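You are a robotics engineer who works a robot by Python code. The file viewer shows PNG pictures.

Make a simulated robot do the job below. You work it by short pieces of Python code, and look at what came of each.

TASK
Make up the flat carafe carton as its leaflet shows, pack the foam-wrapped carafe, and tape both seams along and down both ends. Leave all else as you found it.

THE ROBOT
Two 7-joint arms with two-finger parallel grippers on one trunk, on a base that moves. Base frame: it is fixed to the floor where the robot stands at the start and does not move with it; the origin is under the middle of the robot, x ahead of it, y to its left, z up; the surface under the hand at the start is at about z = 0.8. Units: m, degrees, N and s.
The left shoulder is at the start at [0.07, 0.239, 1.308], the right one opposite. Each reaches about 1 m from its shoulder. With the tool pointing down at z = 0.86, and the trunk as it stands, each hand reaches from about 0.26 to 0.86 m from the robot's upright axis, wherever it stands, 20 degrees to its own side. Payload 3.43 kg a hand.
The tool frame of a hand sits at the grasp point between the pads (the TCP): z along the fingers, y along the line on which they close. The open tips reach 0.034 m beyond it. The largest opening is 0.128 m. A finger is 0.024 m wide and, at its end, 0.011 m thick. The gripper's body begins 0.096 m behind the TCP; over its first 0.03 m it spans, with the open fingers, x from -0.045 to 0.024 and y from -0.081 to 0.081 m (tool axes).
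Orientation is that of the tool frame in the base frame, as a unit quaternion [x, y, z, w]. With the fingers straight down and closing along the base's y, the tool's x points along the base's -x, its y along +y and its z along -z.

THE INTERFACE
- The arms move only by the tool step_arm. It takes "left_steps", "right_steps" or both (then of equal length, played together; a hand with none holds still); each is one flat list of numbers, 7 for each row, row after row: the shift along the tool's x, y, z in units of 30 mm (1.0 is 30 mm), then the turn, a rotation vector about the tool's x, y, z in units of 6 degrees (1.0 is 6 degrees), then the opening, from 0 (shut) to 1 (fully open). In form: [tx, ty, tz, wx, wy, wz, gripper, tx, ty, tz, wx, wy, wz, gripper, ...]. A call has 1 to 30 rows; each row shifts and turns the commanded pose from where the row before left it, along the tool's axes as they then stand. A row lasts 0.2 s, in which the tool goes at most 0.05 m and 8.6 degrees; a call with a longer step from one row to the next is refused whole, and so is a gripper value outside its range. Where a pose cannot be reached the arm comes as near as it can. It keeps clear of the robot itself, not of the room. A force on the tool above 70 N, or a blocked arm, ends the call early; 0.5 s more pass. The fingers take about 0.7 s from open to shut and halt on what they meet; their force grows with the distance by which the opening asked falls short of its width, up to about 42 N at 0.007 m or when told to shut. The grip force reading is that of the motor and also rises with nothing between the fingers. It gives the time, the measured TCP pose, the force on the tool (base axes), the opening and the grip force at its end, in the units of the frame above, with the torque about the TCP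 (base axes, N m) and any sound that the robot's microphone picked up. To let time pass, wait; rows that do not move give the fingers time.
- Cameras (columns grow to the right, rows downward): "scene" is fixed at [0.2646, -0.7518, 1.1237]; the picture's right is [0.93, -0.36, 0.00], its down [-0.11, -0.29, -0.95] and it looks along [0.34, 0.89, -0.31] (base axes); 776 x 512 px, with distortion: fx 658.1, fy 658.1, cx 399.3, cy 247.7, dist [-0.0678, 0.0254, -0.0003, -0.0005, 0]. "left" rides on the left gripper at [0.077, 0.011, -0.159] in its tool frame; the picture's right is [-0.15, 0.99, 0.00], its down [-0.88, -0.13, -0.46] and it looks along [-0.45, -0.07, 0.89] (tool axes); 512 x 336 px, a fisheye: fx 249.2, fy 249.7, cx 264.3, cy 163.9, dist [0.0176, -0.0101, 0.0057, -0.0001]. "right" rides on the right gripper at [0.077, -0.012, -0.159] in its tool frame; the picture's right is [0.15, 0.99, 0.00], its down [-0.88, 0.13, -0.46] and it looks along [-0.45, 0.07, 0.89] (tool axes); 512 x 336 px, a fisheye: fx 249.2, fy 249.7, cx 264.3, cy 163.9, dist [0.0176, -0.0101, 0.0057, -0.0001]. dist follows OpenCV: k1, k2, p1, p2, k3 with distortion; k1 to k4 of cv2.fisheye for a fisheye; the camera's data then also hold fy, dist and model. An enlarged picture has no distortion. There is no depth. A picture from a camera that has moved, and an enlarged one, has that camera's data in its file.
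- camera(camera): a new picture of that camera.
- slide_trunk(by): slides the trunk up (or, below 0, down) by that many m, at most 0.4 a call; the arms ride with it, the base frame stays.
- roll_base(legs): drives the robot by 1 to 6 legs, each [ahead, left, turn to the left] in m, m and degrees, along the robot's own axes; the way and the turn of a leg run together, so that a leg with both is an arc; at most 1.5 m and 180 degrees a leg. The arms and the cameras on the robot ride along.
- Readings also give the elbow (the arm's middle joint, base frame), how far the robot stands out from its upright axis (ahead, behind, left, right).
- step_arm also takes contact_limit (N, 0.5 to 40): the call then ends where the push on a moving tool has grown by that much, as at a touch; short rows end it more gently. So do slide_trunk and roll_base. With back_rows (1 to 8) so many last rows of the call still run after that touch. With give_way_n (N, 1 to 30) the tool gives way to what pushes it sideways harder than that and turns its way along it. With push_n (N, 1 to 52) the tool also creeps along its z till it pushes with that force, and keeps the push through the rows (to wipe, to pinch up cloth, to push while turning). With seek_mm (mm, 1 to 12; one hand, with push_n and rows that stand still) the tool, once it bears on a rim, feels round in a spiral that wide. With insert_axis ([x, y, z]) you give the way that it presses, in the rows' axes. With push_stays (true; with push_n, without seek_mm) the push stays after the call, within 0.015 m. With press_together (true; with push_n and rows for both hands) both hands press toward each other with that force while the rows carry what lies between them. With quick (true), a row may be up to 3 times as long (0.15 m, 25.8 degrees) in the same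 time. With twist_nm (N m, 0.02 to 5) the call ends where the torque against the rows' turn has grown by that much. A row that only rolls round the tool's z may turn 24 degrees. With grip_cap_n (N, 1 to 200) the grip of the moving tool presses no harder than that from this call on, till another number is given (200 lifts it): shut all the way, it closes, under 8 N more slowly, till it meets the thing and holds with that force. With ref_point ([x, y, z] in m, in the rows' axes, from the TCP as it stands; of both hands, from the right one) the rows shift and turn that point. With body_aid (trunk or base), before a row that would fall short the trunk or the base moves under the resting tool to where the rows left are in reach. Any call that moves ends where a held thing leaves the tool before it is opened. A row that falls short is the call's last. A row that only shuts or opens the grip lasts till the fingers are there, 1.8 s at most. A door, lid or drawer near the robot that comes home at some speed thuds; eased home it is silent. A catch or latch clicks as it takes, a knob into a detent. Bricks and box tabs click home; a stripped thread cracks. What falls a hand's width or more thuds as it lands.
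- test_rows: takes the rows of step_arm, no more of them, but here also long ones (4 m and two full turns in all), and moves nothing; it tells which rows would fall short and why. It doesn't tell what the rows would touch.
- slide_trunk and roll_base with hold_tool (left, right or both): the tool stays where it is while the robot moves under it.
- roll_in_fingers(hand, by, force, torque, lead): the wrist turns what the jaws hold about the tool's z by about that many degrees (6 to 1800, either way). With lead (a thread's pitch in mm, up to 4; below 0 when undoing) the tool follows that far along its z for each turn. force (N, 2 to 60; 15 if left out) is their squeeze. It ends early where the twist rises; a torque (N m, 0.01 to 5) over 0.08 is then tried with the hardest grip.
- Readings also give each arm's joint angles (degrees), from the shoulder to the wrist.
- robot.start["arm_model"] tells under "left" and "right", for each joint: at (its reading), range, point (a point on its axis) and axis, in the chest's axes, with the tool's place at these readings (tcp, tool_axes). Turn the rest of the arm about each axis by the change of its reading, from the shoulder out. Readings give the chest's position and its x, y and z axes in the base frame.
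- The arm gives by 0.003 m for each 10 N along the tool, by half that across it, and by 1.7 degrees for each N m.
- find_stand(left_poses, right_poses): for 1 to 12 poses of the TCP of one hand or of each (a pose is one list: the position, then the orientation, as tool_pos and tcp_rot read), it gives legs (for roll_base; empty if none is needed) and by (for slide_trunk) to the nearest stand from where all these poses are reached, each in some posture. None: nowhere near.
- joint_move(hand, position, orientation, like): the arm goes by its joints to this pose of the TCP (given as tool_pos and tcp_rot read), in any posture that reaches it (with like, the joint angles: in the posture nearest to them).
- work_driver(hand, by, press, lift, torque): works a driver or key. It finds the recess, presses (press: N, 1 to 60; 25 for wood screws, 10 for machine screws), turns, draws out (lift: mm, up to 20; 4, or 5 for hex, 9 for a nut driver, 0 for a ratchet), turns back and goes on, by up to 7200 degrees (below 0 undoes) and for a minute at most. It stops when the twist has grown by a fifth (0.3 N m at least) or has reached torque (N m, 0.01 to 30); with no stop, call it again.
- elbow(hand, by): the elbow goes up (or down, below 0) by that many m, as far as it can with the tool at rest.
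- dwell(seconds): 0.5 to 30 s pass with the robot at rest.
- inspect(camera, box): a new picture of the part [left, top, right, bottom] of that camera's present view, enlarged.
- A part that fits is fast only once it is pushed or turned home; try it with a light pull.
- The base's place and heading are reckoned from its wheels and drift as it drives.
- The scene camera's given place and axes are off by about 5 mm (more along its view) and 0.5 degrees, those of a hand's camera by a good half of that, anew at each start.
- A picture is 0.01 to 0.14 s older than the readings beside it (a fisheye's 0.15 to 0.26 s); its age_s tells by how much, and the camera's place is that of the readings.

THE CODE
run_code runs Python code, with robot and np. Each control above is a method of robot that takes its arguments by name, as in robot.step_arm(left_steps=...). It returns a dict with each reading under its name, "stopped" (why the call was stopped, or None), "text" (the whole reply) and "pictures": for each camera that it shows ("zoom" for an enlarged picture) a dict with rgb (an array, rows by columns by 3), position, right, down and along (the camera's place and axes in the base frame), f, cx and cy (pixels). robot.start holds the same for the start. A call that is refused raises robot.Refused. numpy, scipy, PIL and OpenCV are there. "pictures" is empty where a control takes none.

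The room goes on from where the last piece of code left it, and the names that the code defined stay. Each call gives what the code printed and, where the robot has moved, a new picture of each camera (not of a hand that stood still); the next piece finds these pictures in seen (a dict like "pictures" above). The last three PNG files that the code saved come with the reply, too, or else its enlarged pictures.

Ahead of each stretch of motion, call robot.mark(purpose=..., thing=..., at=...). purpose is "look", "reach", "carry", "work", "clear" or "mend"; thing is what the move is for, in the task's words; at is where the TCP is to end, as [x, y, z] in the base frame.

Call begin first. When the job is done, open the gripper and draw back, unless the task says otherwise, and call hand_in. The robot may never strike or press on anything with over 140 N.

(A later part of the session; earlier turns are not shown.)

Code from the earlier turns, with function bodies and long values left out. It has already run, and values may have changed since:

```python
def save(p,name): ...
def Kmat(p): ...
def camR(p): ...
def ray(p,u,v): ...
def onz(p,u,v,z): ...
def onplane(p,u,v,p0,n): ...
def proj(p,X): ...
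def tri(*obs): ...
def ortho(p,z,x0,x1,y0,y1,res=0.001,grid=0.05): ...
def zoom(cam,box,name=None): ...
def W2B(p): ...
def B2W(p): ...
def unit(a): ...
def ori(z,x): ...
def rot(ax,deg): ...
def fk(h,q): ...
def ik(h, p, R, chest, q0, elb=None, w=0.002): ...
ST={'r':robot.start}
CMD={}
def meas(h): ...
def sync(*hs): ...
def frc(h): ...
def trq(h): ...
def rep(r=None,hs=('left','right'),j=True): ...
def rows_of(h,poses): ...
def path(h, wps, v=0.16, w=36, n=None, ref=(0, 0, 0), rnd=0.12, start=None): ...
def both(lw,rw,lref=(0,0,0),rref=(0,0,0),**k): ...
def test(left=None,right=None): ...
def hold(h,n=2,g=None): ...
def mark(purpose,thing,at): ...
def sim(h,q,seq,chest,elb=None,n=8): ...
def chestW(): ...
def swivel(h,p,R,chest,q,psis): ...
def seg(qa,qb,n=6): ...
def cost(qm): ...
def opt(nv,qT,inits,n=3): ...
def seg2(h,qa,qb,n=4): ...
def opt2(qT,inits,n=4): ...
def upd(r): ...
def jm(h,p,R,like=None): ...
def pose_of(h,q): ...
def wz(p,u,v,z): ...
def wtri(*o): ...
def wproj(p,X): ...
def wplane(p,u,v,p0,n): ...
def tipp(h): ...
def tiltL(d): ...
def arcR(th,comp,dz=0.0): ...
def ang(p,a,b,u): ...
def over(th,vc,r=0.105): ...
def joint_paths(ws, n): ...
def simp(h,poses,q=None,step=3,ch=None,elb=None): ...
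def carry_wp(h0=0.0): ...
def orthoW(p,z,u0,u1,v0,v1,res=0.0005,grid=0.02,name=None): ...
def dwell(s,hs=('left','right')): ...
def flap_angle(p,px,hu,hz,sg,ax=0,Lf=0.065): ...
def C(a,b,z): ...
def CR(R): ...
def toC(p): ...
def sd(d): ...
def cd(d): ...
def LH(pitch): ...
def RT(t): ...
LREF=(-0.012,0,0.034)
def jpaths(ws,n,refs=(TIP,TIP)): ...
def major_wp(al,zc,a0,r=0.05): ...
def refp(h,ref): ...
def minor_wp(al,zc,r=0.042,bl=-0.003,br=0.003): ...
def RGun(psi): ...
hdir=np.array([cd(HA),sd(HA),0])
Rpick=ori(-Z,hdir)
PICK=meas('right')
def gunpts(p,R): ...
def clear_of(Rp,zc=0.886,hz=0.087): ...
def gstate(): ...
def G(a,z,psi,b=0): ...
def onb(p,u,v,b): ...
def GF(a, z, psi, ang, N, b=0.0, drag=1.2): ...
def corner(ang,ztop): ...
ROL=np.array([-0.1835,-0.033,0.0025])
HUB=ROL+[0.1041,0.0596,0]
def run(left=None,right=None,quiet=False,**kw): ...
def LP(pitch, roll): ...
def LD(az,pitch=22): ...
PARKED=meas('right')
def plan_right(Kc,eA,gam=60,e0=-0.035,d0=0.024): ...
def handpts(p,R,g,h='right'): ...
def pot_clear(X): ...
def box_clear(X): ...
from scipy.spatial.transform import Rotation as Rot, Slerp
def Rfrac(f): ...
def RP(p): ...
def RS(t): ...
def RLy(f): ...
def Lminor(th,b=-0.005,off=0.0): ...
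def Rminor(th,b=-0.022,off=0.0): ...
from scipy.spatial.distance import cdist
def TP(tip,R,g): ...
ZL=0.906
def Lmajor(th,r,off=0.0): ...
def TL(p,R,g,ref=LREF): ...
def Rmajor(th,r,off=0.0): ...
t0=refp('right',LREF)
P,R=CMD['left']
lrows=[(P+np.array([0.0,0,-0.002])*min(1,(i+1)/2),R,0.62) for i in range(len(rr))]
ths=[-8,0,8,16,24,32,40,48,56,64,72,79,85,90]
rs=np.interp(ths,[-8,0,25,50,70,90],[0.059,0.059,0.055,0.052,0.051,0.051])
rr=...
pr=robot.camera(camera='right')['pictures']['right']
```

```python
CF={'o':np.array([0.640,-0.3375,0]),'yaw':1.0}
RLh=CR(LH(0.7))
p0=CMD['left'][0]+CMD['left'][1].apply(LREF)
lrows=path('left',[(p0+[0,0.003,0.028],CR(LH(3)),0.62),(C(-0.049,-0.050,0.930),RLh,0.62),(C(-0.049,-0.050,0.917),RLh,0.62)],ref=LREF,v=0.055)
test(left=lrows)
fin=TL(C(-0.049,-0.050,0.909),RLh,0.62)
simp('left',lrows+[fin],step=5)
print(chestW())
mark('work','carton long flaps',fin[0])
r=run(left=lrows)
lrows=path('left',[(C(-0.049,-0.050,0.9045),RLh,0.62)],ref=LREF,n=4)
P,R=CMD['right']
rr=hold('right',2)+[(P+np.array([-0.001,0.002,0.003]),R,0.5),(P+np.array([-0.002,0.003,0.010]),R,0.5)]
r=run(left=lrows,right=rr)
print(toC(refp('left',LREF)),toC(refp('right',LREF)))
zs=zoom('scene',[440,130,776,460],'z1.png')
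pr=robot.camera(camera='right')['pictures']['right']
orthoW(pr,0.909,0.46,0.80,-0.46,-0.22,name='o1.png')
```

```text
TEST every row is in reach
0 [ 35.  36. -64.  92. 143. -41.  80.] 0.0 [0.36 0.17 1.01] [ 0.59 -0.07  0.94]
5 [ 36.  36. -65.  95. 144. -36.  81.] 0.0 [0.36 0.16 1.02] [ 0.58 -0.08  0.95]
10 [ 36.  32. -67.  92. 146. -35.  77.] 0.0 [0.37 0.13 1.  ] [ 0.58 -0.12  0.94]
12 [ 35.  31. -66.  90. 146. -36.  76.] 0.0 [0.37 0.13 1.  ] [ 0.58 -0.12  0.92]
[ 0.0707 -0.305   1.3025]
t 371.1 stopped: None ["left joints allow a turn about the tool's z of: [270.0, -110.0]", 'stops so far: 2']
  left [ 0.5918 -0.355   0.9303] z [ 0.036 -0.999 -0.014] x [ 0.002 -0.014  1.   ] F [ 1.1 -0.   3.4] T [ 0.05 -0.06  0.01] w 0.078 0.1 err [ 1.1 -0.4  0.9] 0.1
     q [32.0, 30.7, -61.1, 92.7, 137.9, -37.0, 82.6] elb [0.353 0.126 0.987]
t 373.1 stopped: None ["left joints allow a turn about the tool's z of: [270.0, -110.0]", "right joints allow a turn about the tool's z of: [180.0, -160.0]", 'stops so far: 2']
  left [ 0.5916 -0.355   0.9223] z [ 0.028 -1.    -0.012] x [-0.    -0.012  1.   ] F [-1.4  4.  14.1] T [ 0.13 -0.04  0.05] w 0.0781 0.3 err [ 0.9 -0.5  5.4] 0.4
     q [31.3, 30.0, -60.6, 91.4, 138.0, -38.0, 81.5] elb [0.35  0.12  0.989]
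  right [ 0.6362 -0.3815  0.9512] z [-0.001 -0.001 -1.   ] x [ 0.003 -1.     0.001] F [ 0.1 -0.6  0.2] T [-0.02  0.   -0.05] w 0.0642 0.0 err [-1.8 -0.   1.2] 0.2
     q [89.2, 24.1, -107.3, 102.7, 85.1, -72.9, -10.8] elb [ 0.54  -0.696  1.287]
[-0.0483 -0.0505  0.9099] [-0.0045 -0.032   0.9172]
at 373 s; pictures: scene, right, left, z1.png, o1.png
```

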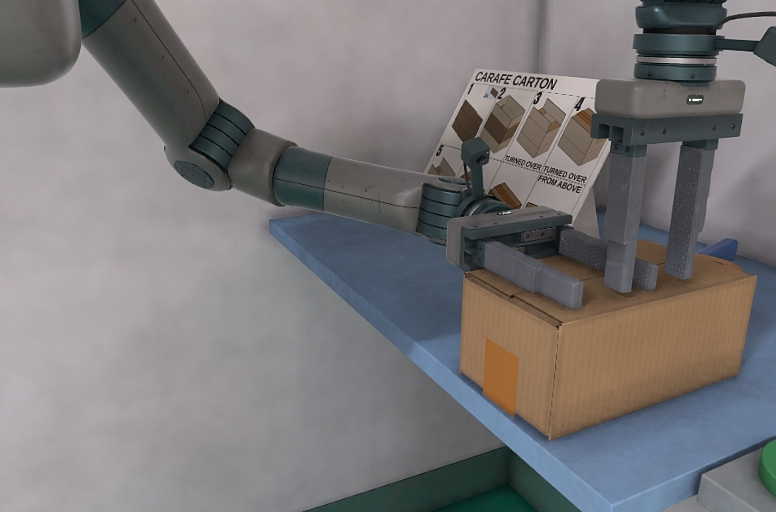

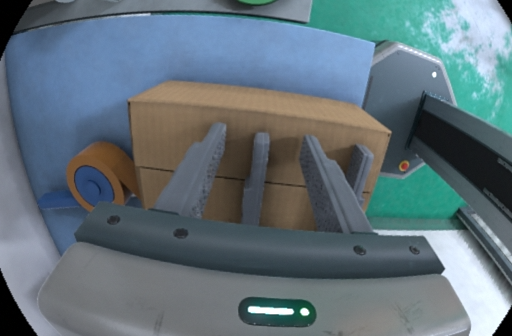

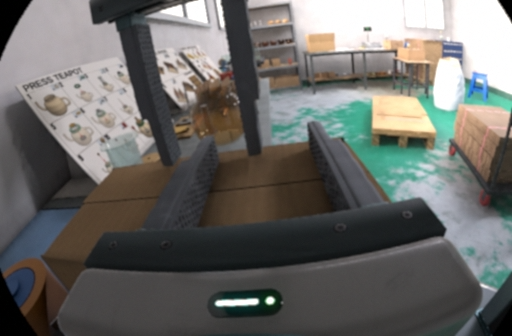

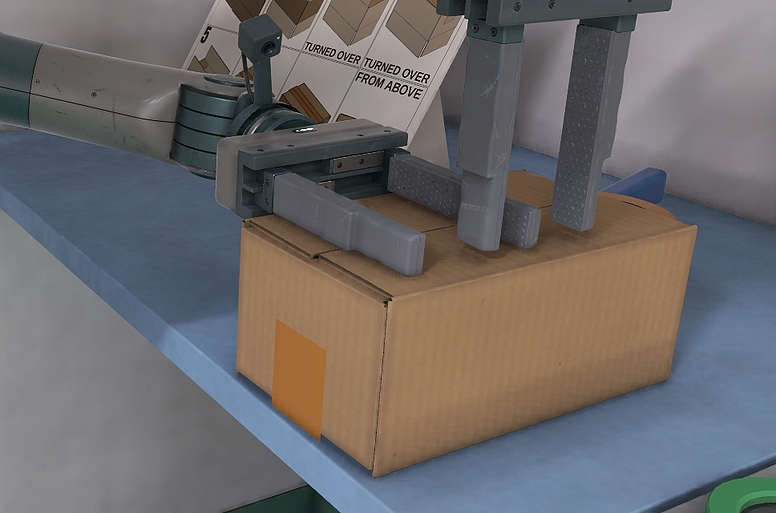

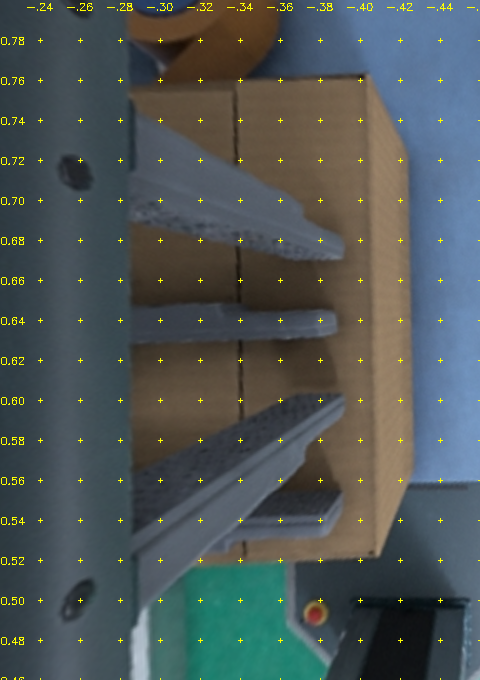

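```python
CF={'o':np.array([0.6395,-0.340,0]),'yaw':1.2}
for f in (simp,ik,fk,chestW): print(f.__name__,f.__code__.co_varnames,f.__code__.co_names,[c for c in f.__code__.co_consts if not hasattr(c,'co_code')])
print({k:v for k,v in ST.items() if k not in('text','pictures','arm_model')})
print(fk('right',np.array([89.2, 24.1, -107.3, 102.7, 85.1, -72.9, -10.8])))
```

```text
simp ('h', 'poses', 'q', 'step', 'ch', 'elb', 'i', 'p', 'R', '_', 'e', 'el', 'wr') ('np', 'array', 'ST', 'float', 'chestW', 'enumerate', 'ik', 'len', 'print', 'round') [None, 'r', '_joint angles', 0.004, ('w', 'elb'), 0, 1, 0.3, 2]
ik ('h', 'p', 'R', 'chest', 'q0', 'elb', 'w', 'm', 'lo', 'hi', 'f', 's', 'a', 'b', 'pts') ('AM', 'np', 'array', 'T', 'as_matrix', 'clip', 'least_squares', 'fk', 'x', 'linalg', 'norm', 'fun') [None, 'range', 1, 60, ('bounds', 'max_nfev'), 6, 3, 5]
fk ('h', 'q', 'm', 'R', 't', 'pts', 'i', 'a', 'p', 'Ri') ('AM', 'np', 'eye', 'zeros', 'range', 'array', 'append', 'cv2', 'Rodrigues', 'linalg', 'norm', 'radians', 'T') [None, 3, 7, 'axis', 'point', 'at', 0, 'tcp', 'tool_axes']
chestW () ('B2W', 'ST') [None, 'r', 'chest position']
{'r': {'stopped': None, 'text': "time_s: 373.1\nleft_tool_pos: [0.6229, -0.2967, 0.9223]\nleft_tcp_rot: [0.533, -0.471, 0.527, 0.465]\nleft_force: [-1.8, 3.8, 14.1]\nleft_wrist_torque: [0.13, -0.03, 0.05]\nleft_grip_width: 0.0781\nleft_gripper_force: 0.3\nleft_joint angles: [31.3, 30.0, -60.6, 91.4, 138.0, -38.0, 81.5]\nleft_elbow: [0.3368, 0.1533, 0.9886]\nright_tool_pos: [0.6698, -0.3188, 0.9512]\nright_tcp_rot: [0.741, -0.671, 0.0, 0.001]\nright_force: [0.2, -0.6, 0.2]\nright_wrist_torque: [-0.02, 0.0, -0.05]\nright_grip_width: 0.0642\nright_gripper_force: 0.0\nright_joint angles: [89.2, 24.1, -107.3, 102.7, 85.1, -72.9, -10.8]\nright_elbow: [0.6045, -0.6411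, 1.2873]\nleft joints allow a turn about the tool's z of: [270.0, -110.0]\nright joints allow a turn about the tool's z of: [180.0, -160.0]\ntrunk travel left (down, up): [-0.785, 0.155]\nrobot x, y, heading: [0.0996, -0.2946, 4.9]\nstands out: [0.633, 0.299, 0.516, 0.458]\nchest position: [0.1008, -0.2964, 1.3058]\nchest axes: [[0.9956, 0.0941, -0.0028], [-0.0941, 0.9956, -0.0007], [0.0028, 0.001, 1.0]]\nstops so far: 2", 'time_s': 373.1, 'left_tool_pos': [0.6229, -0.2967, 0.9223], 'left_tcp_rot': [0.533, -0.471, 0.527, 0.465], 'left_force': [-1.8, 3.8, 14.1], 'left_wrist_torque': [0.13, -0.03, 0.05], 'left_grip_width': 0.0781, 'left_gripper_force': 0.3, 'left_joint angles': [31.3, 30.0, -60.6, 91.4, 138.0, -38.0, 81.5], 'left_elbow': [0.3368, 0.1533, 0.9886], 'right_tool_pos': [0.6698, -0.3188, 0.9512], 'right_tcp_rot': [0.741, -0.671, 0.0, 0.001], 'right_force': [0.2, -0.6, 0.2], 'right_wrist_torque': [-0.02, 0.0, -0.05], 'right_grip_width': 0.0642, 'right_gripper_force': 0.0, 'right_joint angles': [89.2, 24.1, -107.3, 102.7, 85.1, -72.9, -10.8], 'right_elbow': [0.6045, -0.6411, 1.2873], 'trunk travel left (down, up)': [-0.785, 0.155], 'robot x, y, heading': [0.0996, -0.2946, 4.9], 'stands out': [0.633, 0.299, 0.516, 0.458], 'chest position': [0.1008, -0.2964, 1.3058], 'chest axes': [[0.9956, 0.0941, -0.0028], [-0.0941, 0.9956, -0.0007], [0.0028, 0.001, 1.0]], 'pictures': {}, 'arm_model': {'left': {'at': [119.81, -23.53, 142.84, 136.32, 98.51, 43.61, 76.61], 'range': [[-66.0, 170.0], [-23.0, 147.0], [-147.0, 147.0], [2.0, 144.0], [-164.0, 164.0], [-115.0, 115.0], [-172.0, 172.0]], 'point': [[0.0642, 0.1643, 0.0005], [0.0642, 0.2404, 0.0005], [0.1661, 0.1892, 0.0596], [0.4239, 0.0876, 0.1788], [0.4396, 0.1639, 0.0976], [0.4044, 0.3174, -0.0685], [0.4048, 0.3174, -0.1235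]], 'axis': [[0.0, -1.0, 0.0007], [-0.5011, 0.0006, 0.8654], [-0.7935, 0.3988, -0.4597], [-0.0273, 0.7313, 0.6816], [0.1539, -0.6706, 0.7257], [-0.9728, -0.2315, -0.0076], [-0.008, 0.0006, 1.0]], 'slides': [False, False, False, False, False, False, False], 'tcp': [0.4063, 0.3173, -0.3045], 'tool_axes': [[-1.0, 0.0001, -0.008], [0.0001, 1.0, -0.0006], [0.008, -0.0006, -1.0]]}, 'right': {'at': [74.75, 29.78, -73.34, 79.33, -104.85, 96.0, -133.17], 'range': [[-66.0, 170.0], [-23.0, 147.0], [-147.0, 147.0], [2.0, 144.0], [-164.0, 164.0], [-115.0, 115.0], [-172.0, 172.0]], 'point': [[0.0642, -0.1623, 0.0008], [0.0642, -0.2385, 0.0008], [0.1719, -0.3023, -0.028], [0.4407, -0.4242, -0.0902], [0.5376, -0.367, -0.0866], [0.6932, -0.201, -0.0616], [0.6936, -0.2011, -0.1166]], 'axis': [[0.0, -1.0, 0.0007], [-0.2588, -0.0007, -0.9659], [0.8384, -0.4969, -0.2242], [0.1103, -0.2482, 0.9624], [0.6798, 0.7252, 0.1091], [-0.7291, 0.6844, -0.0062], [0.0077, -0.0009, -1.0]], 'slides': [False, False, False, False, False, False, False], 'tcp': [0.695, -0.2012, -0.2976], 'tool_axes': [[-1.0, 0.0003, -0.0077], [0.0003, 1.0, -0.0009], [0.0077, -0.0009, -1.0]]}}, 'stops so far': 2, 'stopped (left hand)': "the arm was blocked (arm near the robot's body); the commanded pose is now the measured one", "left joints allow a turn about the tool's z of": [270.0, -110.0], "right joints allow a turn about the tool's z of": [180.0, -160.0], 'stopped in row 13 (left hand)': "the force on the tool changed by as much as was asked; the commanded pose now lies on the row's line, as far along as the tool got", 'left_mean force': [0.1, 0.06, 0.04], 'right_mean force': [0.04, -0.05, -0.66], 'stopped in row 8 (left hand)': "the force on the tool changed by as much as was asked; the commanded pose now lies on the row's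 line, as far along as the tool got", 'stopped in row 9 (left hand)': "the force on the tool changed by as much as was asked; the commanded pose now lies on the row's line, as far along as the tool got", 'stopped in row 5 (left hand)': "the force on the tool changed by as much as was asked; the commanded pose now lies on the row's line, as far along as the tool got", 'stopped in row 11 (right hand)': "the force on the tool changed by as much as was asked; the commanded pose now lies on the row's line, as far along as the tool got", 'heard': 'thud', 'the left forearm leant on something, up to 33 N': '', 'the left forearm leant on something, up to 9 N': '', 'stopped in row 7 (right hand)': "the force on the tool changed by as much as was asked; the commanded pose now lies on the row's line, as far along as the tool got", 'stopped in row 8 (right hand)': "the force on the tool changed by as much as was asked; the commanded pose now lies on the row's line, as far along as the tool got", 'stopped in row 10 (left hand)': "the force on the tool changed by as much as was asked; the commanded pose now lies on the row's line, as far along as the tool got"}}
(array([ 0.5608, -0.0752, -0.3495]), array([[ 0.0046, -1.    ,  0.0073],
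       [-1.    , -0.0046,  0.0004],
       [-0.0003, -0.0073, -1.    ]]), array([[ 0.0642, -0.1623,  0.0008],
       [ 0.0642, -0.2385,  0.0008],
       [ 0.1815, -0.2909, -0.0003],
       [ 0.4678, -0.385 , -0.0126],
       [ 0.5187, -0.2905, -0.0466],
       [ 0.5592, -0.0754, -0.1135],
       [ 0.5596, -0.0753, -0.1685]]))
at 373 s; pictures: none, as the robot has not moved
```

```python
ZTOP=0.9095
def tape_keys():
    ks=[GF(0.16,ZTOP-0.058,-3,90,0),GF(0.137,ZTOP-0.058,-3,90,5)]
    for a,ps,N in ((90,0,5),(60,3,6),(30,6,7),(0,8,8)): ks.append(GF(*corner(a,ZTOP),ps,a,N))
    ks.append(GF(0.035,ZTOP+0.0125,12,0,9))
    for a,ps,N in ((-0.01,22,8),(-25,30,6),(-50,39,5),(-72,46,5),(-90,50,5)): ks.append(GF(*corner(a,ZTOP),ps,a,N))
    ks.append(GF(-0.136,ZTOP-0.058,52,-90,5.5)); ks.append(GF(-0.136,ZTOP-0.058,33,-90,5.5))
    return ks
print([np.round(corner(a,ZTOP),4) for a in (90,0,-0.01,-90)])
print(PARKED,PICK)
PK=np.array([0.937,-0.2013,0.838])
keys=[(np.array([0.66,-0.38,1.03]),RS(0),0.4),(PK+[0,0,0.11],Rpick,0.33),(PK,Rpick,0.33),(np.array([0.935,-0.215,0.96]),ori([.1,.1,-1],hdir),0),(np.array([0.92,-0.29,1.08]),ori([.35,.68,-.62],[.8,.1,.55]),0)]+[(k[0],k[1],0) for k in tape_keys()]
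def simk(h,keys,ch,q0,start,verbose=True):
    q=np.array(q0,float);prev=start;out=[]
    for k in keys:
        n=max(1,int(np.degrees((k[1]*prev[1].inv()).magnitude())/15),int(np.linalg.norm(k[0]-prev[0])/0.06))
        sl=Slerp([0,1],Rot.concatenate([prev[1],k[1]]))
        for f in np.arange(1,n+1)/n:
            q,e,el,wr=ik(h,prev[0]+(k[0]-prev[0])*f,sl(f),np.array(ch),q,w=0.004)
        if verbose: print(np.round(q),round(e,3),np.round(el,2),np.round(wr,2))
        prev=k
    return q
q0=ST['r']['right_joint angles']
for ch in ([0.15,-0.12,1.3025],[0.17,-0.17,1.3025]):
    print(ch); d=np.array(ch)-chestW()
    simk('right',keys,ch,q0,(CMD['right'][0]+d,CMD['right'][1]))
    simk('left',[(CMD['left'][0],CMD['left'][1],0)],ch,ST['r']['left_joint angles'],(CMD['left'][0]+d,CMD['left'][1]))
```

```text
[array([0.1365, 0.907 ]), array([0.   , 0.922]), array([-0.1215,  0.922 ]), array([-0.1365,  0.907 ])]
(array([ 0.937 , -0.2013,  0.8381]), Rotation.from_matrix(array([[ 0.9551,  0.2962, -0.002 ],
                            [ 0.2962, -0.9551, -0.0002],
                            [-0.002 , -0.0004, -1.    ]]))) (array([ 0.9171, -0.2089,  0.837 ]), Rotation.from_matrix(array([[ 0.9564,  0.2921,  0.002 ],
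                            [ 0.2921, -0.9564,  0.0002],
                            [ 0.002 ,  0.0004, -1.    ]])))
[0.15, -0.12, 1.3025]
[  98.   51. -108.  120.   89.  -78.  -22.] 0.0 [ 0.51 -0.67  1.34] [ 0.66 -0.38  1.27]
[  83.    3. -101.   35.   96.  -78. -165.] 0.006 [ 0.64 -0.35  1.25] [ 0.94 -0.2   1.18]
[  73.   -3.  -98.   21.   90.  -71. -172.] 0.85 [ 0.62 -0.31  1.18] [ 0.93 -0.2   1.08]
[  83.   13.  -96.   52.   90.  -72. -158.] 0.002 [ 0.64 -0.42  1.25] [ 0.91 -0.24  1.19]
[  63.   38.  -53.   79.   93.  -60. -172.] 0.085 [ 0.54 -0.6   1.16] [ 0.84 -0.45  1.23]
[  83.   34. -134.   50.   35.   85. -127.] 0.003 [ 0.58 -0.58  1.23] [ 0.85 -0.57  1.03]
[  85.   38. -135.   59.   34.   82. -128.] 0.001 [ 0.56 -0.6   1.25] [ 0.82 -0.57  1.03]
[  92.   42. -136.   69.   32.   77. -129.] 0.001 [ 0.55 -0.63  1.3 ] [ 0.81 -0.57  1.09]
[  94.   44. -135.   73.   31.   75. -132.] 0.0 [ 0.54 -0.64  1.3 ] [ 0.8  -0.58  1.1 ]
[  95.   46. -135.   77.   30.   73. -136.] 0.0 [ 0.53 -0.65  1.31] [ 0.79 -0.58  1.1 ]
[ 100.   62. -139.  104.   23.   60. -145.] 0.001 [ 0.44 -0.73  1.32] [ 0.65 -0.58  1.11]
[  99.   60. -137.  100.   24.   61. -147.] 0.0 [ 0.45 -0.72  1.32] [ 0.67 -0.58  1.1 ]
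[ 102.   83. -143.  128.    6.   49. -156.] 0.001 [ 0.29 -0.78  1.29] [ 0.48 -0.58  1.1 ]
[ 101.   87. -144.  130.    3.   49. -165.] 0.001 [ 0.26 -0.78  1.29] [ 0.45 -0.58  1.09]
[ 101.   91. -147.  133.   -3.   48. -172.] 0.804 [ 0.23 -0.79  1.28] [ 0.42 -0.59  1.09]
[ 102.   97. -147.  135.  -12.   48. -172.] 2.546 [ 0.19 -0.79  1.27] [ 0.4  -0.59  1.09]
[ 103.  100. -147.  136.  -17.   49. -172.] 3.696 [ 0.16 -0.78  1.26] [ 0.38 -0.6   1.09]
[ 100.  100. -147.  134.  -22.   47. -172.] 7.707 [ 0.16 -0.78  1.27] [ 0.38 -0.6   1.08]
[  24.   83.  -74.  124.   -4.   50. -172.] 0.047 [ 0.26 -0.78  1.23] [ 0.44 -0.58  1.02]
[ 33.  14. -75.  92. 129. -17.  87.] 0.001 [0.46 0.19 0.96] [ 0.58 -0.12  0.92]
[0.17, -0.17, 1.3025]
[  98.   46. -107.  123.   89.  -77.  -13.] 0.0 [ 0.55 -0.69  1.34] [ 0.66 -0.38  1.27]
[  84.    1. -102.   40.   95.  -78. -158.] 0.005 [ 0.66 -0.38  1.25] [ 0.94 -0.2   1.18]
[  73.   -9. -102.   15.   94.  -72. -172.] 0.058 [ 0.63 -0.31  1.18] [ 0.94 -0.2   1.07]
[  85.   10. -100.   56.   92.  -70. -151.] 0.002 [ 0.66 -0.45  1.26] [ 0.91 -0.24  1.19]
[  77.   41.  -80.   86.  102.  -43. -165.] 0.002 [ 0.57 -0.66  1.23] [ 0.84 -0.45  1.23]
[  85.   35. -134.   62.   35.   76. -131.] 0.002 [ 0.6  -0.63  1.25] [ 0.85 -0.57  1.03]
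[  87.   38. -135.   69.   35.   73. -132.] 0.001 [ 0.58 -0.65  1.26] [ 0.82 -0.57  1.03]
[  94.   42. -135.   78.   34.   69. -132.] 0.001 [ 0.57 -0.68  1.3 ] [ 0.81 -0.57  1.09]
[  95.   44. -135.   82.   33.   67. -135.] 0.0 [ 0.56 -0.69  1.31] [ 0.8  -0.58  1.1 ]
[  96.   46. -134.   85.   32.   65. -139.] 0.0 [ 0.55 -0.7   1.31] [ 0.79 -0.58  1.1 ]
[  99.   60. -137.  111.   27.   52. -149.] 0.001 [ 0.47 -0.77  1.32] [ 0.65 -0.58  1.11]
[  98.   58. -135.  107.   27.   53. -152.] 0.0 [ 0.48 -0.76  1.32] [ 0.67 -0.58  1.1 ]
[  96.   78. -141.  135.   13.   40. -165.] 0.001 [ 0.34 -0.82  1.29] [ 0.48 -0.58  1.1 ]
[  86.   82. -133.  137.    7.   38. -172.] 0.005 [ 0.31 -0.83  1.28] [ 0.45 -0.58  1.09]
[   7.   85.  -56.  139.   -7.   38. -172.] 0.065 [ 0.26 -0.83  1.24] [ 0.42 -0.58  1.08]
[ -28.   79.  -21.  139.  -18.   40. -172.] 0.013 [ 0.22 -0.83  1.21] [ 0.4  -0.58  1.06]
[ -35.   75.  -14.  138.  -24.   42. -172.] 0.002 [ 0.19 -0.82  1.19] [ 0.39 -0.58  1.05]
[ -32.   67.  -19.  130.  -32.   47. -172.] 0.001 [ 0.17 -0.8   1.13] [ 0.39 -0.58  0.99]
[ -18.   70.  -25.  131.  -28.   45. -148.] 0.002 [ 0.21 -0.81  1.14] [ 0.44 -0.58  1.02]
[ 31.  21. -75.  99. 129. -17.  86.] 0.002 [0.46 0.19 0.96] [ 0.58 -0.12  0.92]
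at 373 s; pictures: none, as the robot has not moved
```

```python
def tape_keys():
    ks=[GF(0.16,ZTOP-0.058,-3,90,0),GF(0.137,ZTOP-0.058,-3,90,5)]
    for a,ps,N in ((90,0,5),(60,3,6),(30,6,7),(0.01,8,8)): ks.append(GF(*corner(a,ZTOP),ps,a,N))
    ks.append(GF(0.035,ZTOP+0.0125,12,0,9))
    for a,ps,N in ((-0.01,22,8),(-25,30,6),(-50,39,5),(-72,46,5),(-90,50,5)): ks.append(GF(*corner(a,ZTOP),ps,a,N))
    ks.append(GF(-0.136,ZTOP-0.058,52,-90,5.5)); ks.append(GF(-0.136,ZTOP-0.058,33,-90,5.5))
    return ks
ch=[0.225,-0.28,1.3025]; d=np.array(ch)-chestW()
hov=GF(0.19,0.96,-8,90,0)
q1=simk('right',keys[1:5]+[hov],ch,q0,(CMD['right'][0]+d,CMD['right'][1]))
simk('left',[(CMD['left'][0],CMD['left'][1],0)],ch,ST['r']['left_joint angles'],(CMD['left'][0]+d,CMD['left'][1]))
for ch2 in ([0.07,-0.29,1.3025],[0.08,-0.28,1.35]):
    print(ch2); d=np.array(ch2)-np.array(ch)
    simk('right',[hov]+tape_keys(),ch2,q1,(hov[0]+d,hov[1]))
print(hov[0])
```

```text
[  84.   -6. -102.   46.   94.  -78. -145.] 0.003 [ 0.71 -0.44  1.25] [ 0.94 -0.2   1.18]
[  74.  -12. -104.   29.   91.  -71. -154.] 0.004 [ 0.68 -0.4   1.18] [ 0.94 -0.2   1.07]
[  85.    3. -102.   62.   90.  -70. -137.] 0.001 [ 0.72 -0.51  1.26] [ 0.91 -0.24  1.19]
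[  80.   35.  -87.   98.   82.  -37. -137.] 0.001 [ 0.65 -0.74  1.24] [ 0.84 -0.45  1.23]
[  94.   35. -125.   81.   34.   56. -121.] 0.001 [ 0.66 -0.74  1.31] [ 0.89 -0.57  1.14]
[ 22.  35. -69. 112. 130. -21.  82.] 0.001 [0.44 0.18 0.97] [ 0.58 -0.12  0.92]
[0.07, -0.29, 1.3025]
[  80.    7. -124.   10.   34.   89.  -98.] 0.783 [ 0.55 -0.55  1.21] [ 0.88 -0.57  1.14]
[  74.   11. -124.   22.   33.   84. -114.] 0.006 [ 0.54 -0.59  1.17] [ 0.85 -0.57  1.03]
[  78.   19. -124.   41.   33.   75. -119.] 0.003 [ 0.54 -0.64  1.2 ] [ 0.82 -0.57  1.03]
[  85.   24. -124.   54.   33.   69. -122.] 0.002 [ 0.53 -0.68  1.25] [ 0.81 -0.57  1.09]
[  86.   26. -123.   59.   32.   66. -125.] 0.001 [ 0.53 -0.69  1.26] [ 0.8  -0.58  1.1 ]
[  87.   29. -122.   65.   31.   63. -130.] 0.001 [ 0.52 -0.71  1.27] [ 0.79 -0.58  1.1 ]
[  88.   30. -121.   69.   30.   61. -134.] 0.0 [ 0.52 -0.72  1.27] [ 0.77 -0.58  1.11]
[  88.   41. -120.   93.   30.   47. -145.] 0.002 [ 0.47 -0.79  1.28] [ 0.67 -0.58  1.1 ]
[  79.   57. -114.  127.   28.   26. -169.] 0.001 [ 0.38 -0.87  1.24] [ 0.48 -0.58  1.1 ]
[  69.   60. -106.  131.   19.   22. -172.] 0.002 [ 0.36 -0.88  1.21] [ 0.45 -0.58  1.09]
[  56.   62.  -95.  134.    5.   19. -172.] 0.003 [ 0.32 -0.89  1.17] [ 0.42 -0.58  1.08]
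[  45.   63.  -87.  135.   -7.   19. -172.] 0.002 [ 0.3  -0.89  1.15] [ 0.4  -0.58  1.06]
[  38.   62.  -82.  135.  -14.   19. -172.] 0.001 [ 0.28 -0.89  1.13] [ 0.39 -0.58  1.05]
[  25.   59.  -73.  127.  -23.   25. -172.] 0.002 [ 0.25 -0.88  1.08] [ 0.39 -0.58  0.99]
[  38.   58.  -78.  125.  -16.   25. -151.] 0.002 [ 0.29 -0.88  1.11] [ 0.44 -0.58  1.02]
[0.08, -0.28, 1.35]
[  76.    8. -124.   10.   33.   89. -101.] 0.984 [ 0.56 -0.55  1.23] [ 0.88 -0.57  1.14]
[  68.    8. -124.   10.   33.   90. -114.] 0.436 [ 0.53 -0.55  1.17] [ 0.84 -0.57  1.04]
[  73.   17. -124.   34.   33.   79. -121.] 0.005 [ 0.54 -0.62  1.21] [ 0.82 -0.57  1.03]
[  81.   24. -124.   51.   32.   71. -125.] 0.002 [ 0.54 -0.66  1.27] [ 0.81 -0.57  1.09]
[  82.   26. -123.   57.   32.   68. -129.] 0.001 [ 0.54 -0.68  1.28] [ 0.8  -0.58  1.1 ]
[  83.   28. -123.   63.   31.   65. -133.] 0.001 [ 0.53 -0.7   1.29] [ 0.79 -0.58  1.1 ]
[  83.   30. -122.   67.   30.   63. -137.] 0.0 [ 0.52 -0.71  1.29] [ 0.77 -0.58  1.11]
[  84.   41. -120.   91.   29.   49. -149.] 0.002 [ 0.48 -0.78  1.3 ] [ 0.67 -0.58  1.1 ]
[  72.   57. -114.  124.   25.   29. -172.] 0.001 [ 0.39 -0.86  1.26] [ 0.48 -0.58  1.1 ]
[  60.   60. -103.  127.   13.   25. -172.] 0.003 [ 0.35 -0.88  1.23] [ 0.45 -0.58  1.09]
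[  46.   62.  -90.  129.   -2.   23. -172.] 0.003 [ 0.31 -0.88  1.19] [ 0.42 -0.58  1.08]
[  34.   62.  -81.  130.  -13.   24. -172.] 0.002 [ 0.28 -0.88  1.16] [ 0.4  -0.58  1.06]
[  27.   61.  -74.  129.  -20.   25. -172.] 0.001 [ 0.26 -0.88  1.15] [ 0.39 -0.58  1.05]
[  14.   56.  -65.  121.  -29.   32. -172.] 0.003 [ 0.22 -0.86  1.1 ] [ 0.39 -0.58  0.99]
[  26.   57.  -70.  120.  -23.   31. -151.] 0.002 [ 0.27 -0.86  1.12] [ 0.44 -0.58  1.02]
[ 0.8877 -0.3373  1.1371]
at 373 s; pictures: none, as the robot has not moved
```

```python
seq=[(np.array([0.70,-0.36,1.08]),RS(0),0.3),(np.array([0.76,-0.33,1.08]),Rpick,0.3),(np.array([0.79,-0.33,1.1]),ori([.35,.68,-.62],[.8,.1,.55]),0.3)]+[(k[0],k[1],0.3) for k in [GF(0.16,0.93,-3,90,0)]+tape_keys()]
test(right=seq)
# with a lower elbow
for z_el in (1.12,1.05):
    q=np.array([78,19,-124,41,33,75,-119.]);print('elbow z',z_el)
    for k in tape_keys()[1:]:
        for it in range(2):
            q0_,e,el,wr=ik('right',k[0],k[1],np.array([0.08,-0.29,1.3025]),q,w=0.004)
            try:
                q,e,el,wr=ik('right',k[0],k[1],np.array([0.08,-0.29,1.3025]),q0_,elb=np.array([el[0],el[1],z_el]),w=0.0005)
            except Exception as ex: print(ex);break
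        print(np.round(q),round(e,3),np.round(el,2),np.round(wr,2))
```

```text
TEST right hand would fall short: row 4, 5, 6, 7, 8, 9, 10, 11, 12, 13, 14, 15, 16, 17, 18 (row 4: joint 7 at its end (1 is at the shoulder); short by 0.041 m and 51.0 degrees; another posture of the arm reaches the last pose; with body_aid the robot looks for a place from which the rows are in reach)
elbow z 1.12
[  85.   15. -147.   46.   55.   80. -128.] 0.025 [ 0.56 -0.62  1.24] [ 0.82 -0.57  1.03]
[  93.   19. -147.   58.   55.   75. -132.] 0.018 [ 0.56 -0.65  1.3 ] [ 0.81 -0.57  1.09]
[  95.   20. -147.   63.   55.   73. -137.] 0.016 [ 0.55 -0.66  1.32] [ 0.8  -0.58  1.1 ]
[  97.   22. -147.   68.   55.   71. -143.] 0.015 [ 0.55 -0.67  1.33] [ 0.79 -0.58  1.1 ]
[  98.   23. -147.   72.   55.   70. -147.] 0.014 [ 0.55 -0.68  1.33] [ 0.77 -0.58  1.11]
[ 103.   31. -147.   95.   55.   60. -165.] 0.011 [ 0.52 -0.73  1.36] [ 0.67 -0.58  1.1 ]
[  80.   58. -116.  129.   31.   26. -172.] 0.025 [ 0.39 -0.87  1.24] [ 0.48 -0.58  1.1 ]
[  68.   61. -105.  132.   18.   21. -172.] 0.024 [ 0.36 -0.89  1.21] [ 0.45 -0.58  1.09]
[  54.   63.  -94.  135.    4.   19. -172.] 0.023 [ 0.33 -0.89  1.17] [ 0.42 -0.58  1.08]
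[  44.   63.  -86.  136.   -8.   18. -172.] 0.023 [ 0.3  -0.9   1.14] [ 0.4  -0.58  1.06]
[  37.   63.  -82.  136.  -15.   19. -172.] 0.023 [ 0.28 -0.9   1.13] [ 0.39 -0.58  1.05]
[  24.   59.  -73.  128.  -24.   25. -172.] 0.023 [ 0.25 -0.88  1.08] [ 0.39 -0.58  0.99]
[  50.   59.  -95.  127.    4.   24. -172.] 0.022 [ 0.33 -0.88  1.14] [ 0.44 -0.58  1.02]
elbow z 1.05
[  85.   15. -147.   46.   55.   80. -128.] 0.023 [ 0.56 -0.62  1.24] [ 0.82 -0.57  1.03]
[  93.   19. -147.   58.   55.   75. -132.] 0.017 [ 0.56 -0.65  1.3 ] [ 0.81 -0.57  1.09]
[  95.   20. -147.   63.   55.   73. -137.] 0.015 [ 0.55 -0.66  1.32] [ 0.8  -0.58  1.1 ]
[  97.   22. -147.   68.   55.   71. -143.] 0.014 [ 0.55 -0.67  1.33] [ 0.79 -0.58  1.1 ]
[  98.   23. -147.   72.   55.   70. -147.] 0.013 [ 0.55 -0.68  1.33] [ 0.77 -0.58  1.11]
[ 103.   31. -147.   95.   55.   60. -165.] 0.01 [ 0.52 -0.73  1.36] [ 0.67 -0.58  1.1 ]
[  80.   58. -116.  129.   31.   26. -172.] 0.023 [ 0.39 -0.87  1.24] [ 0.48 -0.58  1.1 ]
[  68.   61. -105.  132.   18.   21. -172.] 0.023 [ 0.36 -0.89  1.21] [ 0.45 -0.58  1.09]
[  54.   63.  -94.  135.    4.   19. -172.] 0.022 [ 0.33 -0.89  1.17] [ 0.42 -0.58  1.08]
[  44.   63.  -86.  136.   -8.   18. -172.] 0.021 [ 0.3  -0.9   1.14] [ 0.4  -0.58  1.06]
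[  37.   63.  -82.  136.  -15.   19. -172.] 0.022 [ 0.28 -0.9   1.13] [ 0.39 -0.58  1.05]
[  24.   59.  -73.  128.  -24.   25. -172.] 0.021 [ 0.25 -0.88  1.08] [ 0.39 -0.58  0.99]
[  50.   59.  -95.  127.    4.   24. -172.] 0.021 [ 0.33 -0.88  1.14] [ 0.44 -0.58  1.02]
at 373 s; pictures: scene
```

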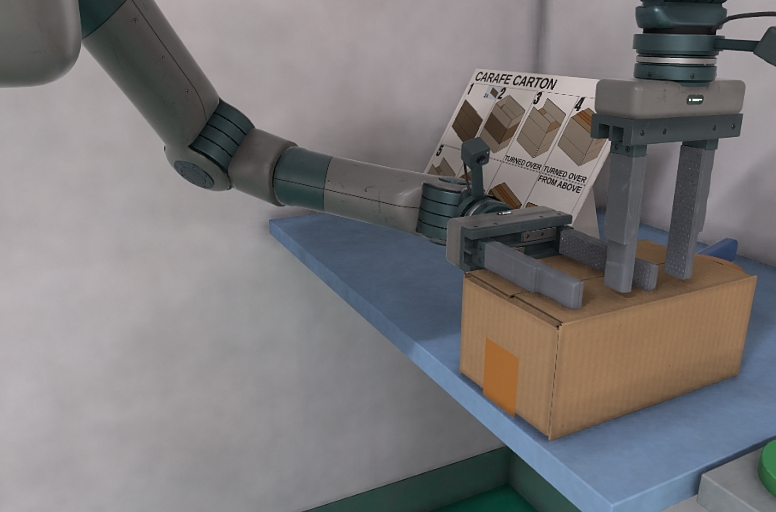

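```python
mark('reach','tape gun',PARKED[0])
slr=Slerp([0,1],Rot.concatenate([RS(0),Rpick]))
P=CMD['right'][0]
rr=path('right',[(P+[0,0,0.04],RS(0),0.5),(np.array([0.71,-0.31,1.02]),slr(0.6),0.36)])
P,R=CMD['left']
lrows=[(P+np.array([0,0,-0.001]),R,0.62)]*len(rr)
r=run(left=lrows,right=rr)
LHOLD=(CMD['left'][0].copy(),CMD['left'][1])
r=robot.roll_base(legs=[[0.155,0.025,0]],hold_tool='left'); upd(r); rep(r); print(chestW())
print(toC(refp('left',LREF)))
zs=zoom('scene',[440,130,776,460],'z1.png')
```

```text
t 376.4 stopped: None ["left joints allow a turn about the tool's z of: [270.0, -110.0]", "right joints allow a turn about the tool's z of: [260.0, -80.0]", 'stops so far: 2']
  left [ 0.5917 -0.355   0.9222] z [ 0.032 -0.999 -0.01 ] x [ 0.002 -0.01   1.   ] F [-3.2  0.6 18.4] T [0.17 0.04 0.03] w 0.0781 0.6 err [ 1.  -0.5  6.3] 0.2
     q [32.0, 30.4, -61.4, 91.9, 138.9, -37.3, 81.2] elb [0.355 0.125 0.983]
  right [ 0.7062 -0.3115  1.0213] z [ 0.001  0.002 -1.   ] x [ 0.9   -0.435 -0.   ] F [-0.3 -0.4 -0.4] T [ 0.03  0.02 -0.01] w 0.0471 0.1 err [-3.8 -1.5  1.3] 0.2
     q [93.7, 13.2, -102.3, 84.4, 94.7, -78.8, -84.1] elb [ 0.563 -0.614  1.321]
t 380.2 stopped: None ['stops so far: 2']
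  left [ 0.5924 -0.3552  0.9225] z [ 0.036 -0.999 -0.01 ] x [-0.002 -0.01   1.   ] F [ 8.4  0.5 19.6] T [0.2  0.1  0.13] w 0.0777 0.1 err [0. 0. 0.] 0.0
     q [22.2, 36.1, -69.4, 113.1, 129.8, -19.6, 82.3] elb [0.44  0.183 0.971]
  right [ 0.8612 -0.2903  1.0212] z [ 0.001  0.004 -1.   ] x [ 0.9   -0.437 -0.001] F [0.  0.  0.6] T [ 0.03 -0.    0.03] w 0.0471 0.0 err [0. 0. 0.] 0.0
     q [93.5, 13.3, -102.5, 84.5, 94.5, -78.5, -84.0] elb [ 0.713 -0.591  1.327]
[ 0.2261 -0.2783  1.305 ]
[-0.0469 -0.0481  0.9102]
at 380 s; pictures: scene, right, left, z1.png
```

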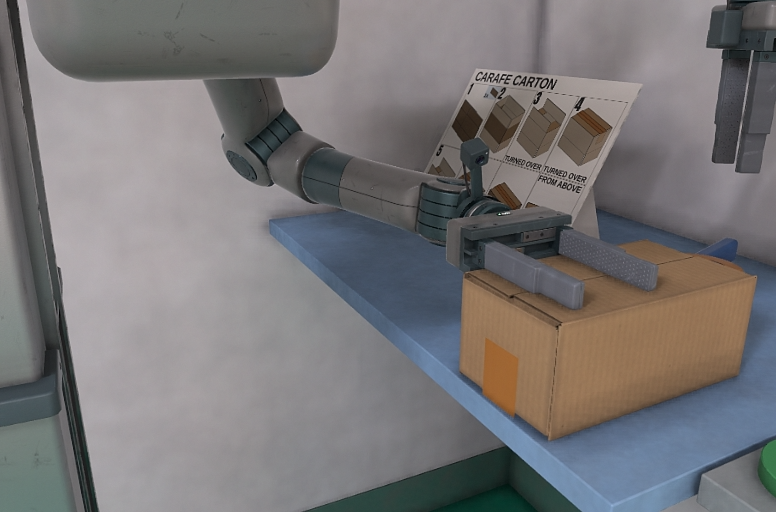

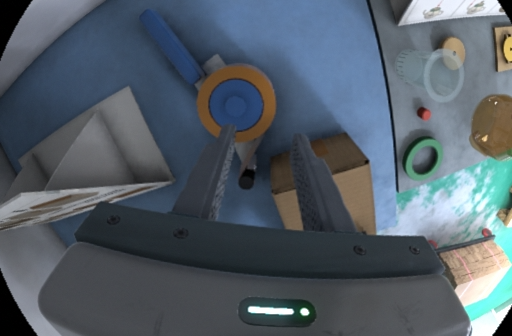

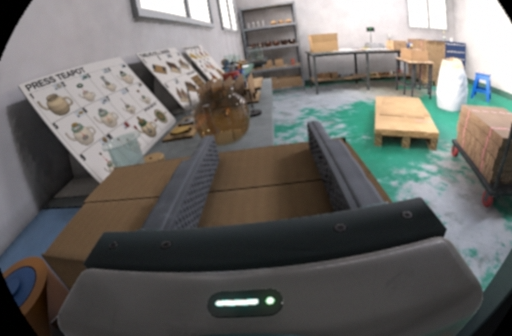

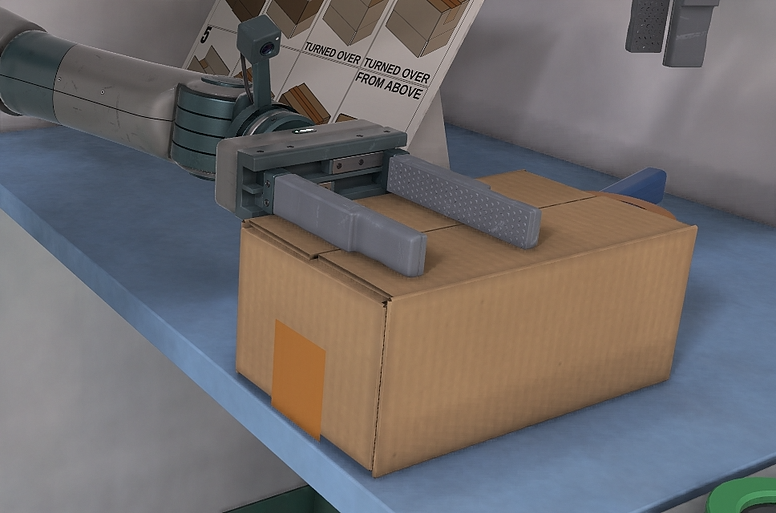

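```python
pr=robot.camera(camera='right')['pictures']['right']
zr0=zoom('right',[110,0,330,220])
orthoW(zr0,0.848,0.70,1.08,-0.34,-0.12,name='o1.png')
PKp,PKR=PARKED
rr=path('right',[(PKp+[-0.004,-0.002,0.12],Rpick,0.33),(PKp+[0,0,0.08],Rpick,0.33)])
test(right=rr)
r=run(right=rr)
pr=robot.camera(camera='right')['pictures']['right']
orthoW(pr,0.848,0.70,1.08,-0.34,-0.12,name='o2.png')
print('expected hub',PKp+PKR.apply(HUB),'roller',PKp+PKR.apply(ROL),'end',PKp+PKR.apply([0.107,0,0]))
```

```text
TEST every row is in reach
t 382.6 stopped: None ["right joints allow a turn about the tool's z of: [320.0, -20.0]", 'stops so far: 2']
  right [ 0.9366 -0.1983  0.9169] z [-0.004 -0.004 -1.   ] x [ 0.954  0.3   -0.005] F [ 0.7 -0.1 -0.6] T [-0.03  0.02  0.02] w 0.044 0.1 err [-0.4  3.1 -1.2] 0.4
     q [81.7, -7.4, -102.5, 44.1, 92.3, -76.2, -145.5] elb [ 0.704 -0.436  1.235]
expected hub [ 0.8691 -0.2503  0.8357] roller [ 0.752  -0.2242  0.836 ] end [ 1.0392 -0.1696  0.8379]
at 383 s; pictures: scene, right, left, o1.png, o2.png
```

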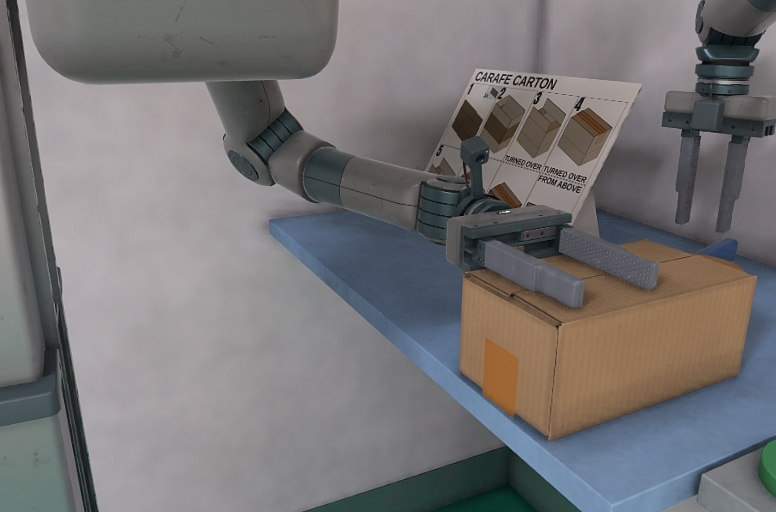

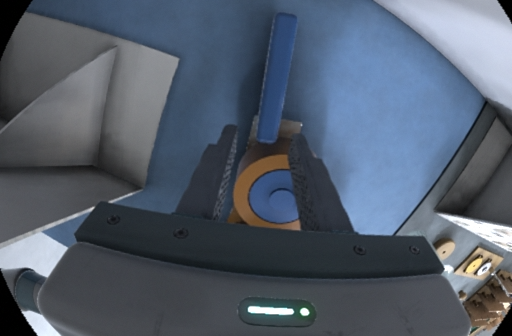

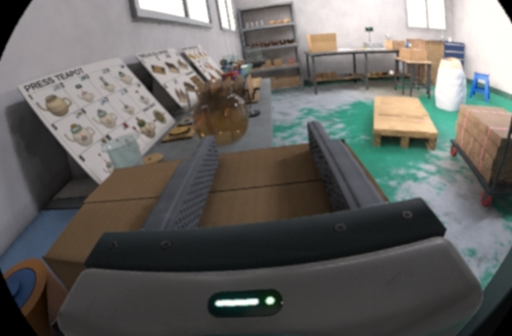

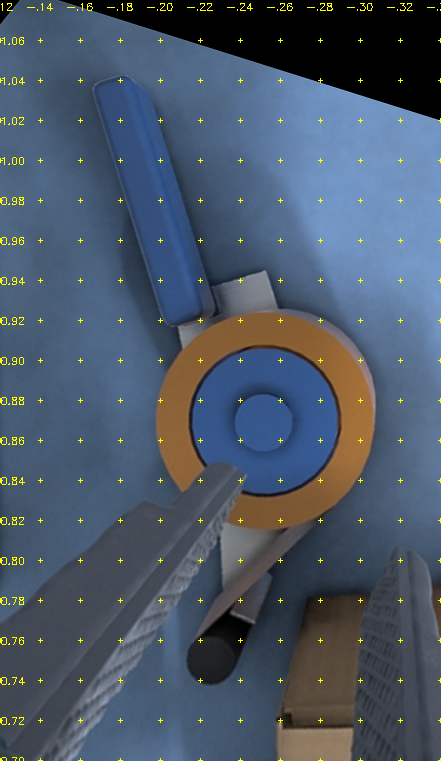

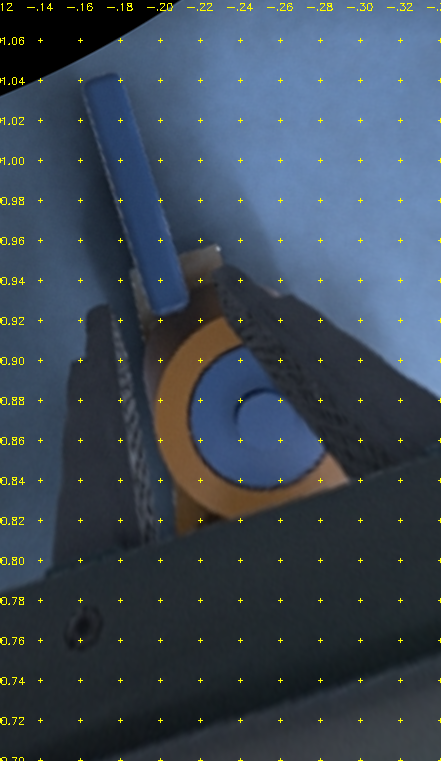

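```python
rr=path('right',[(PKp+[0,-0.002,0.0015],Rpick,0.33)],v=0.07)
r=run(right=rr)
e=meas('right')[0]-PKp; print(e)
if np.linalg.norm(frc('right'))<4 and np.abs(e).max()<0.004:
    r=run(right=hold('right',2,0.0))
pr=robot.camera(camera='right')['pictures']['right']
```

```text
t 385.4 stopped: None ["right joints allow a turn about the tool's z of: [320.0, -20.0]", 'stops so far: 2']
  right [ 0.9355 -0.2031  0.8382] z [-0.002 -0.004 -1.   ] x [ 0.956  0.294 -0.003] F [ 0.5  0.7 -0.1] T [-0.04  0.    0.01] w 0.044 0.0 err [-1.5  0.2 -1.4] 0.3
     q [74.2, -10.8, -102.5, 33.9, 88.7, -71.9, -151.0] elb [ 0.686 -0.409  1.184]
[-0.0015 -0.0018  0.0001]
t 386.2 stopped: None ["right joints allow a turn about the tool's z of: [320.0, -20.0]", 'stops so far: 2']
  right [ 0.9357 -0.2033  0.8385] z [ 0.    -0.002 -1.   ] x [ 0.955  0.298 -0.   ] F [ 0.1  0.1 -0.5] T [ 0.1  -0.15  0.02] w 0.0217 41.8 err [-1.3  0.  -1.1] 0.1
     q [74.2, -10.8, -102.4, 33.7, 88.8, -71.9, -151.2] elb [ 0.686 -0.409  1.184]
at 386 s; pictures: scene, right
```

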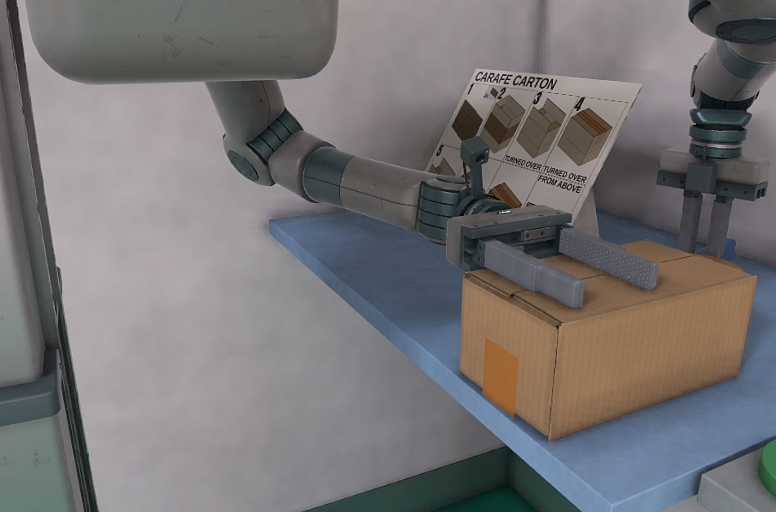

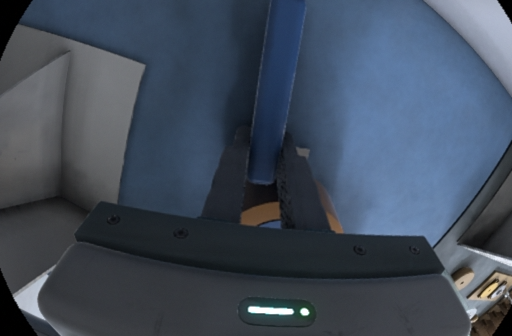

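```python
ch=chestW(); qn=np.array(ST['r']['right_joint angles'])
Lh=handpts(*meas('left'),0.62,'left')
def fkW(q,ch):
    t,Rm,pts=fk('right',q); return ch+t,Rot.from_matrix(Rm),ch+pts
def box_d(X):
    c=np.array([toC(x) for x in X]); d=np.abs(c-[0,0,0.855])-[0.124,0.0675,0.055]
    return np.linalg.norm(np.maximum(d,0),axis=1).min()
def chk(P,R,tag=''):
    Gp=gunpts(P,R);Hp=handpts(P,R,0.17); X=np.r_[Gp,Hp]
    print(tag,np.round(P,3),'rol',np.round(P+R.apply(ROL),3),'umax %.3f vmax %.3f zmin %.3f carton %.3f left %.3f pot %.3f'%(X[:,0].max(),X[:,1].max(),X[:,2].min(),box_d(X),cdist(X,Lh).min(),pot_clear(X)))
A=(np.array([0.90,-0.27,1.05]),ori([.25,.35,-0.9],hdir))
qa=simk('right',[(np.array([0.932,-0.21,0.95]),Rpick,0),(A[0],A[1],0)],ch,qn,CMD['right'])
B=GF(0.175,0.955,-3,90,0)
qb,e,el,wr=ik('right',B[0],B[1],ch,np.array([80,42,-112,88,25,50,-125.]),w=0.002); print(qb,e,el,wr)
for f in np.linspace(0,1,11):
    P,R,pts=fkW(qa+(qb-qa)*f,ch); chk(P,R,'%.1f'%f)
```

```text
[  84.   -4. -100.   50.   91.  -79. -143.] 0.002 [ 0.71 -0.46  1.25] [ 0.93 -0.21  1.19]
[  87.   23.  -92.   93.   80.  -62. -122.] 0.002 [ 0.7  -0.66  1.28] [ 0.84 -0.35  1.26]
[  87.1982   41.2666 -112.5236   88.0086   22.0096   48.8843 -120.0743] 1.2702428155035243e-05 [ 0.6303 -0.7773  1.2756] [ 0.862  -0.5739  1.1365]
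0.0 [ 0.9  -0.27  1.05] rol [ 0.721 -0.273  0.996] umax 1.008 vmax -0.232 zmin 0.965 carton 0.056 left 0.059 pot 0.281
0.1 [ 0.936 -0.267  1.058] rol [ 0.767 -0.263  0.979] umax 1.043 vmax -0.231 zmin 0.949 carton 0.042 left 0.098 pot 0.299
0.2 [ 0.965 -0.267  1.071] rol [ 0.809 -0.258  0.969] umax 1.067 vmax -0.229 zmin 0.941 carton 0.065 left 0.129 pot 0.321
0.3 [ 0.985 -0.268  1.087] rol [ 0.844 -0.255  0.966] umax 1.078 vmax -0.228 zmin 0.939 carton 0.085 left 0.160 pot 0.339
0.4 [ 0.995 -0.271  1.104] rol [ 0.87  -0.256  0.966] umax 1.078 vmax -0.228 zmin 0.942 carton 0.103 left 0.186 pot 0.313
0.5 [ 0.994 -0.275  1.12 ] rol [ 0.887 -0.26   0.969] umax 1.065 vmax -0.231 zmin 0.948 carton 0.116 left 0.203 pot 0.290
0.6 [ 0.983 -0.281  1.133] rol [ 0.892 -0.267  0.971] umax 1.040 vmax -0.236 zmin 0.953 carton 0.122 left 0.210 pot 0.264
0.7 [ 0.962 -0.289  1.142] rol [ 0.887 -0.277  0.972] umax 1.027 vmax -0.246 zmin 0.956 carton 0.119 left 0.209 pot 0.241
0.8 [ 0.933 -0.3    1.145] rol [ 0.871 -0.291  0.97 ] umax 1.006 vmax -0.260 zmin 0.956 carton 0.106 left 0.200 pot 0.221
0.9 [ 0.898 -0.316  1.143] rol [ 0.847 -0.31   0.964] umax 0.974 vmax -0.278 zmin 0.951 carton 0.084 left 0.180 pot 0.204
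1.0 [ 0.857 -0.338  1.137] rol [ 0.814 -0.336  0.955] umax 0.934 vmax -0.300 zmin 0.943 carton 0.056 left 0.151 pot 0.188
at 386 s; pictures: none, as the robot has not moved
```

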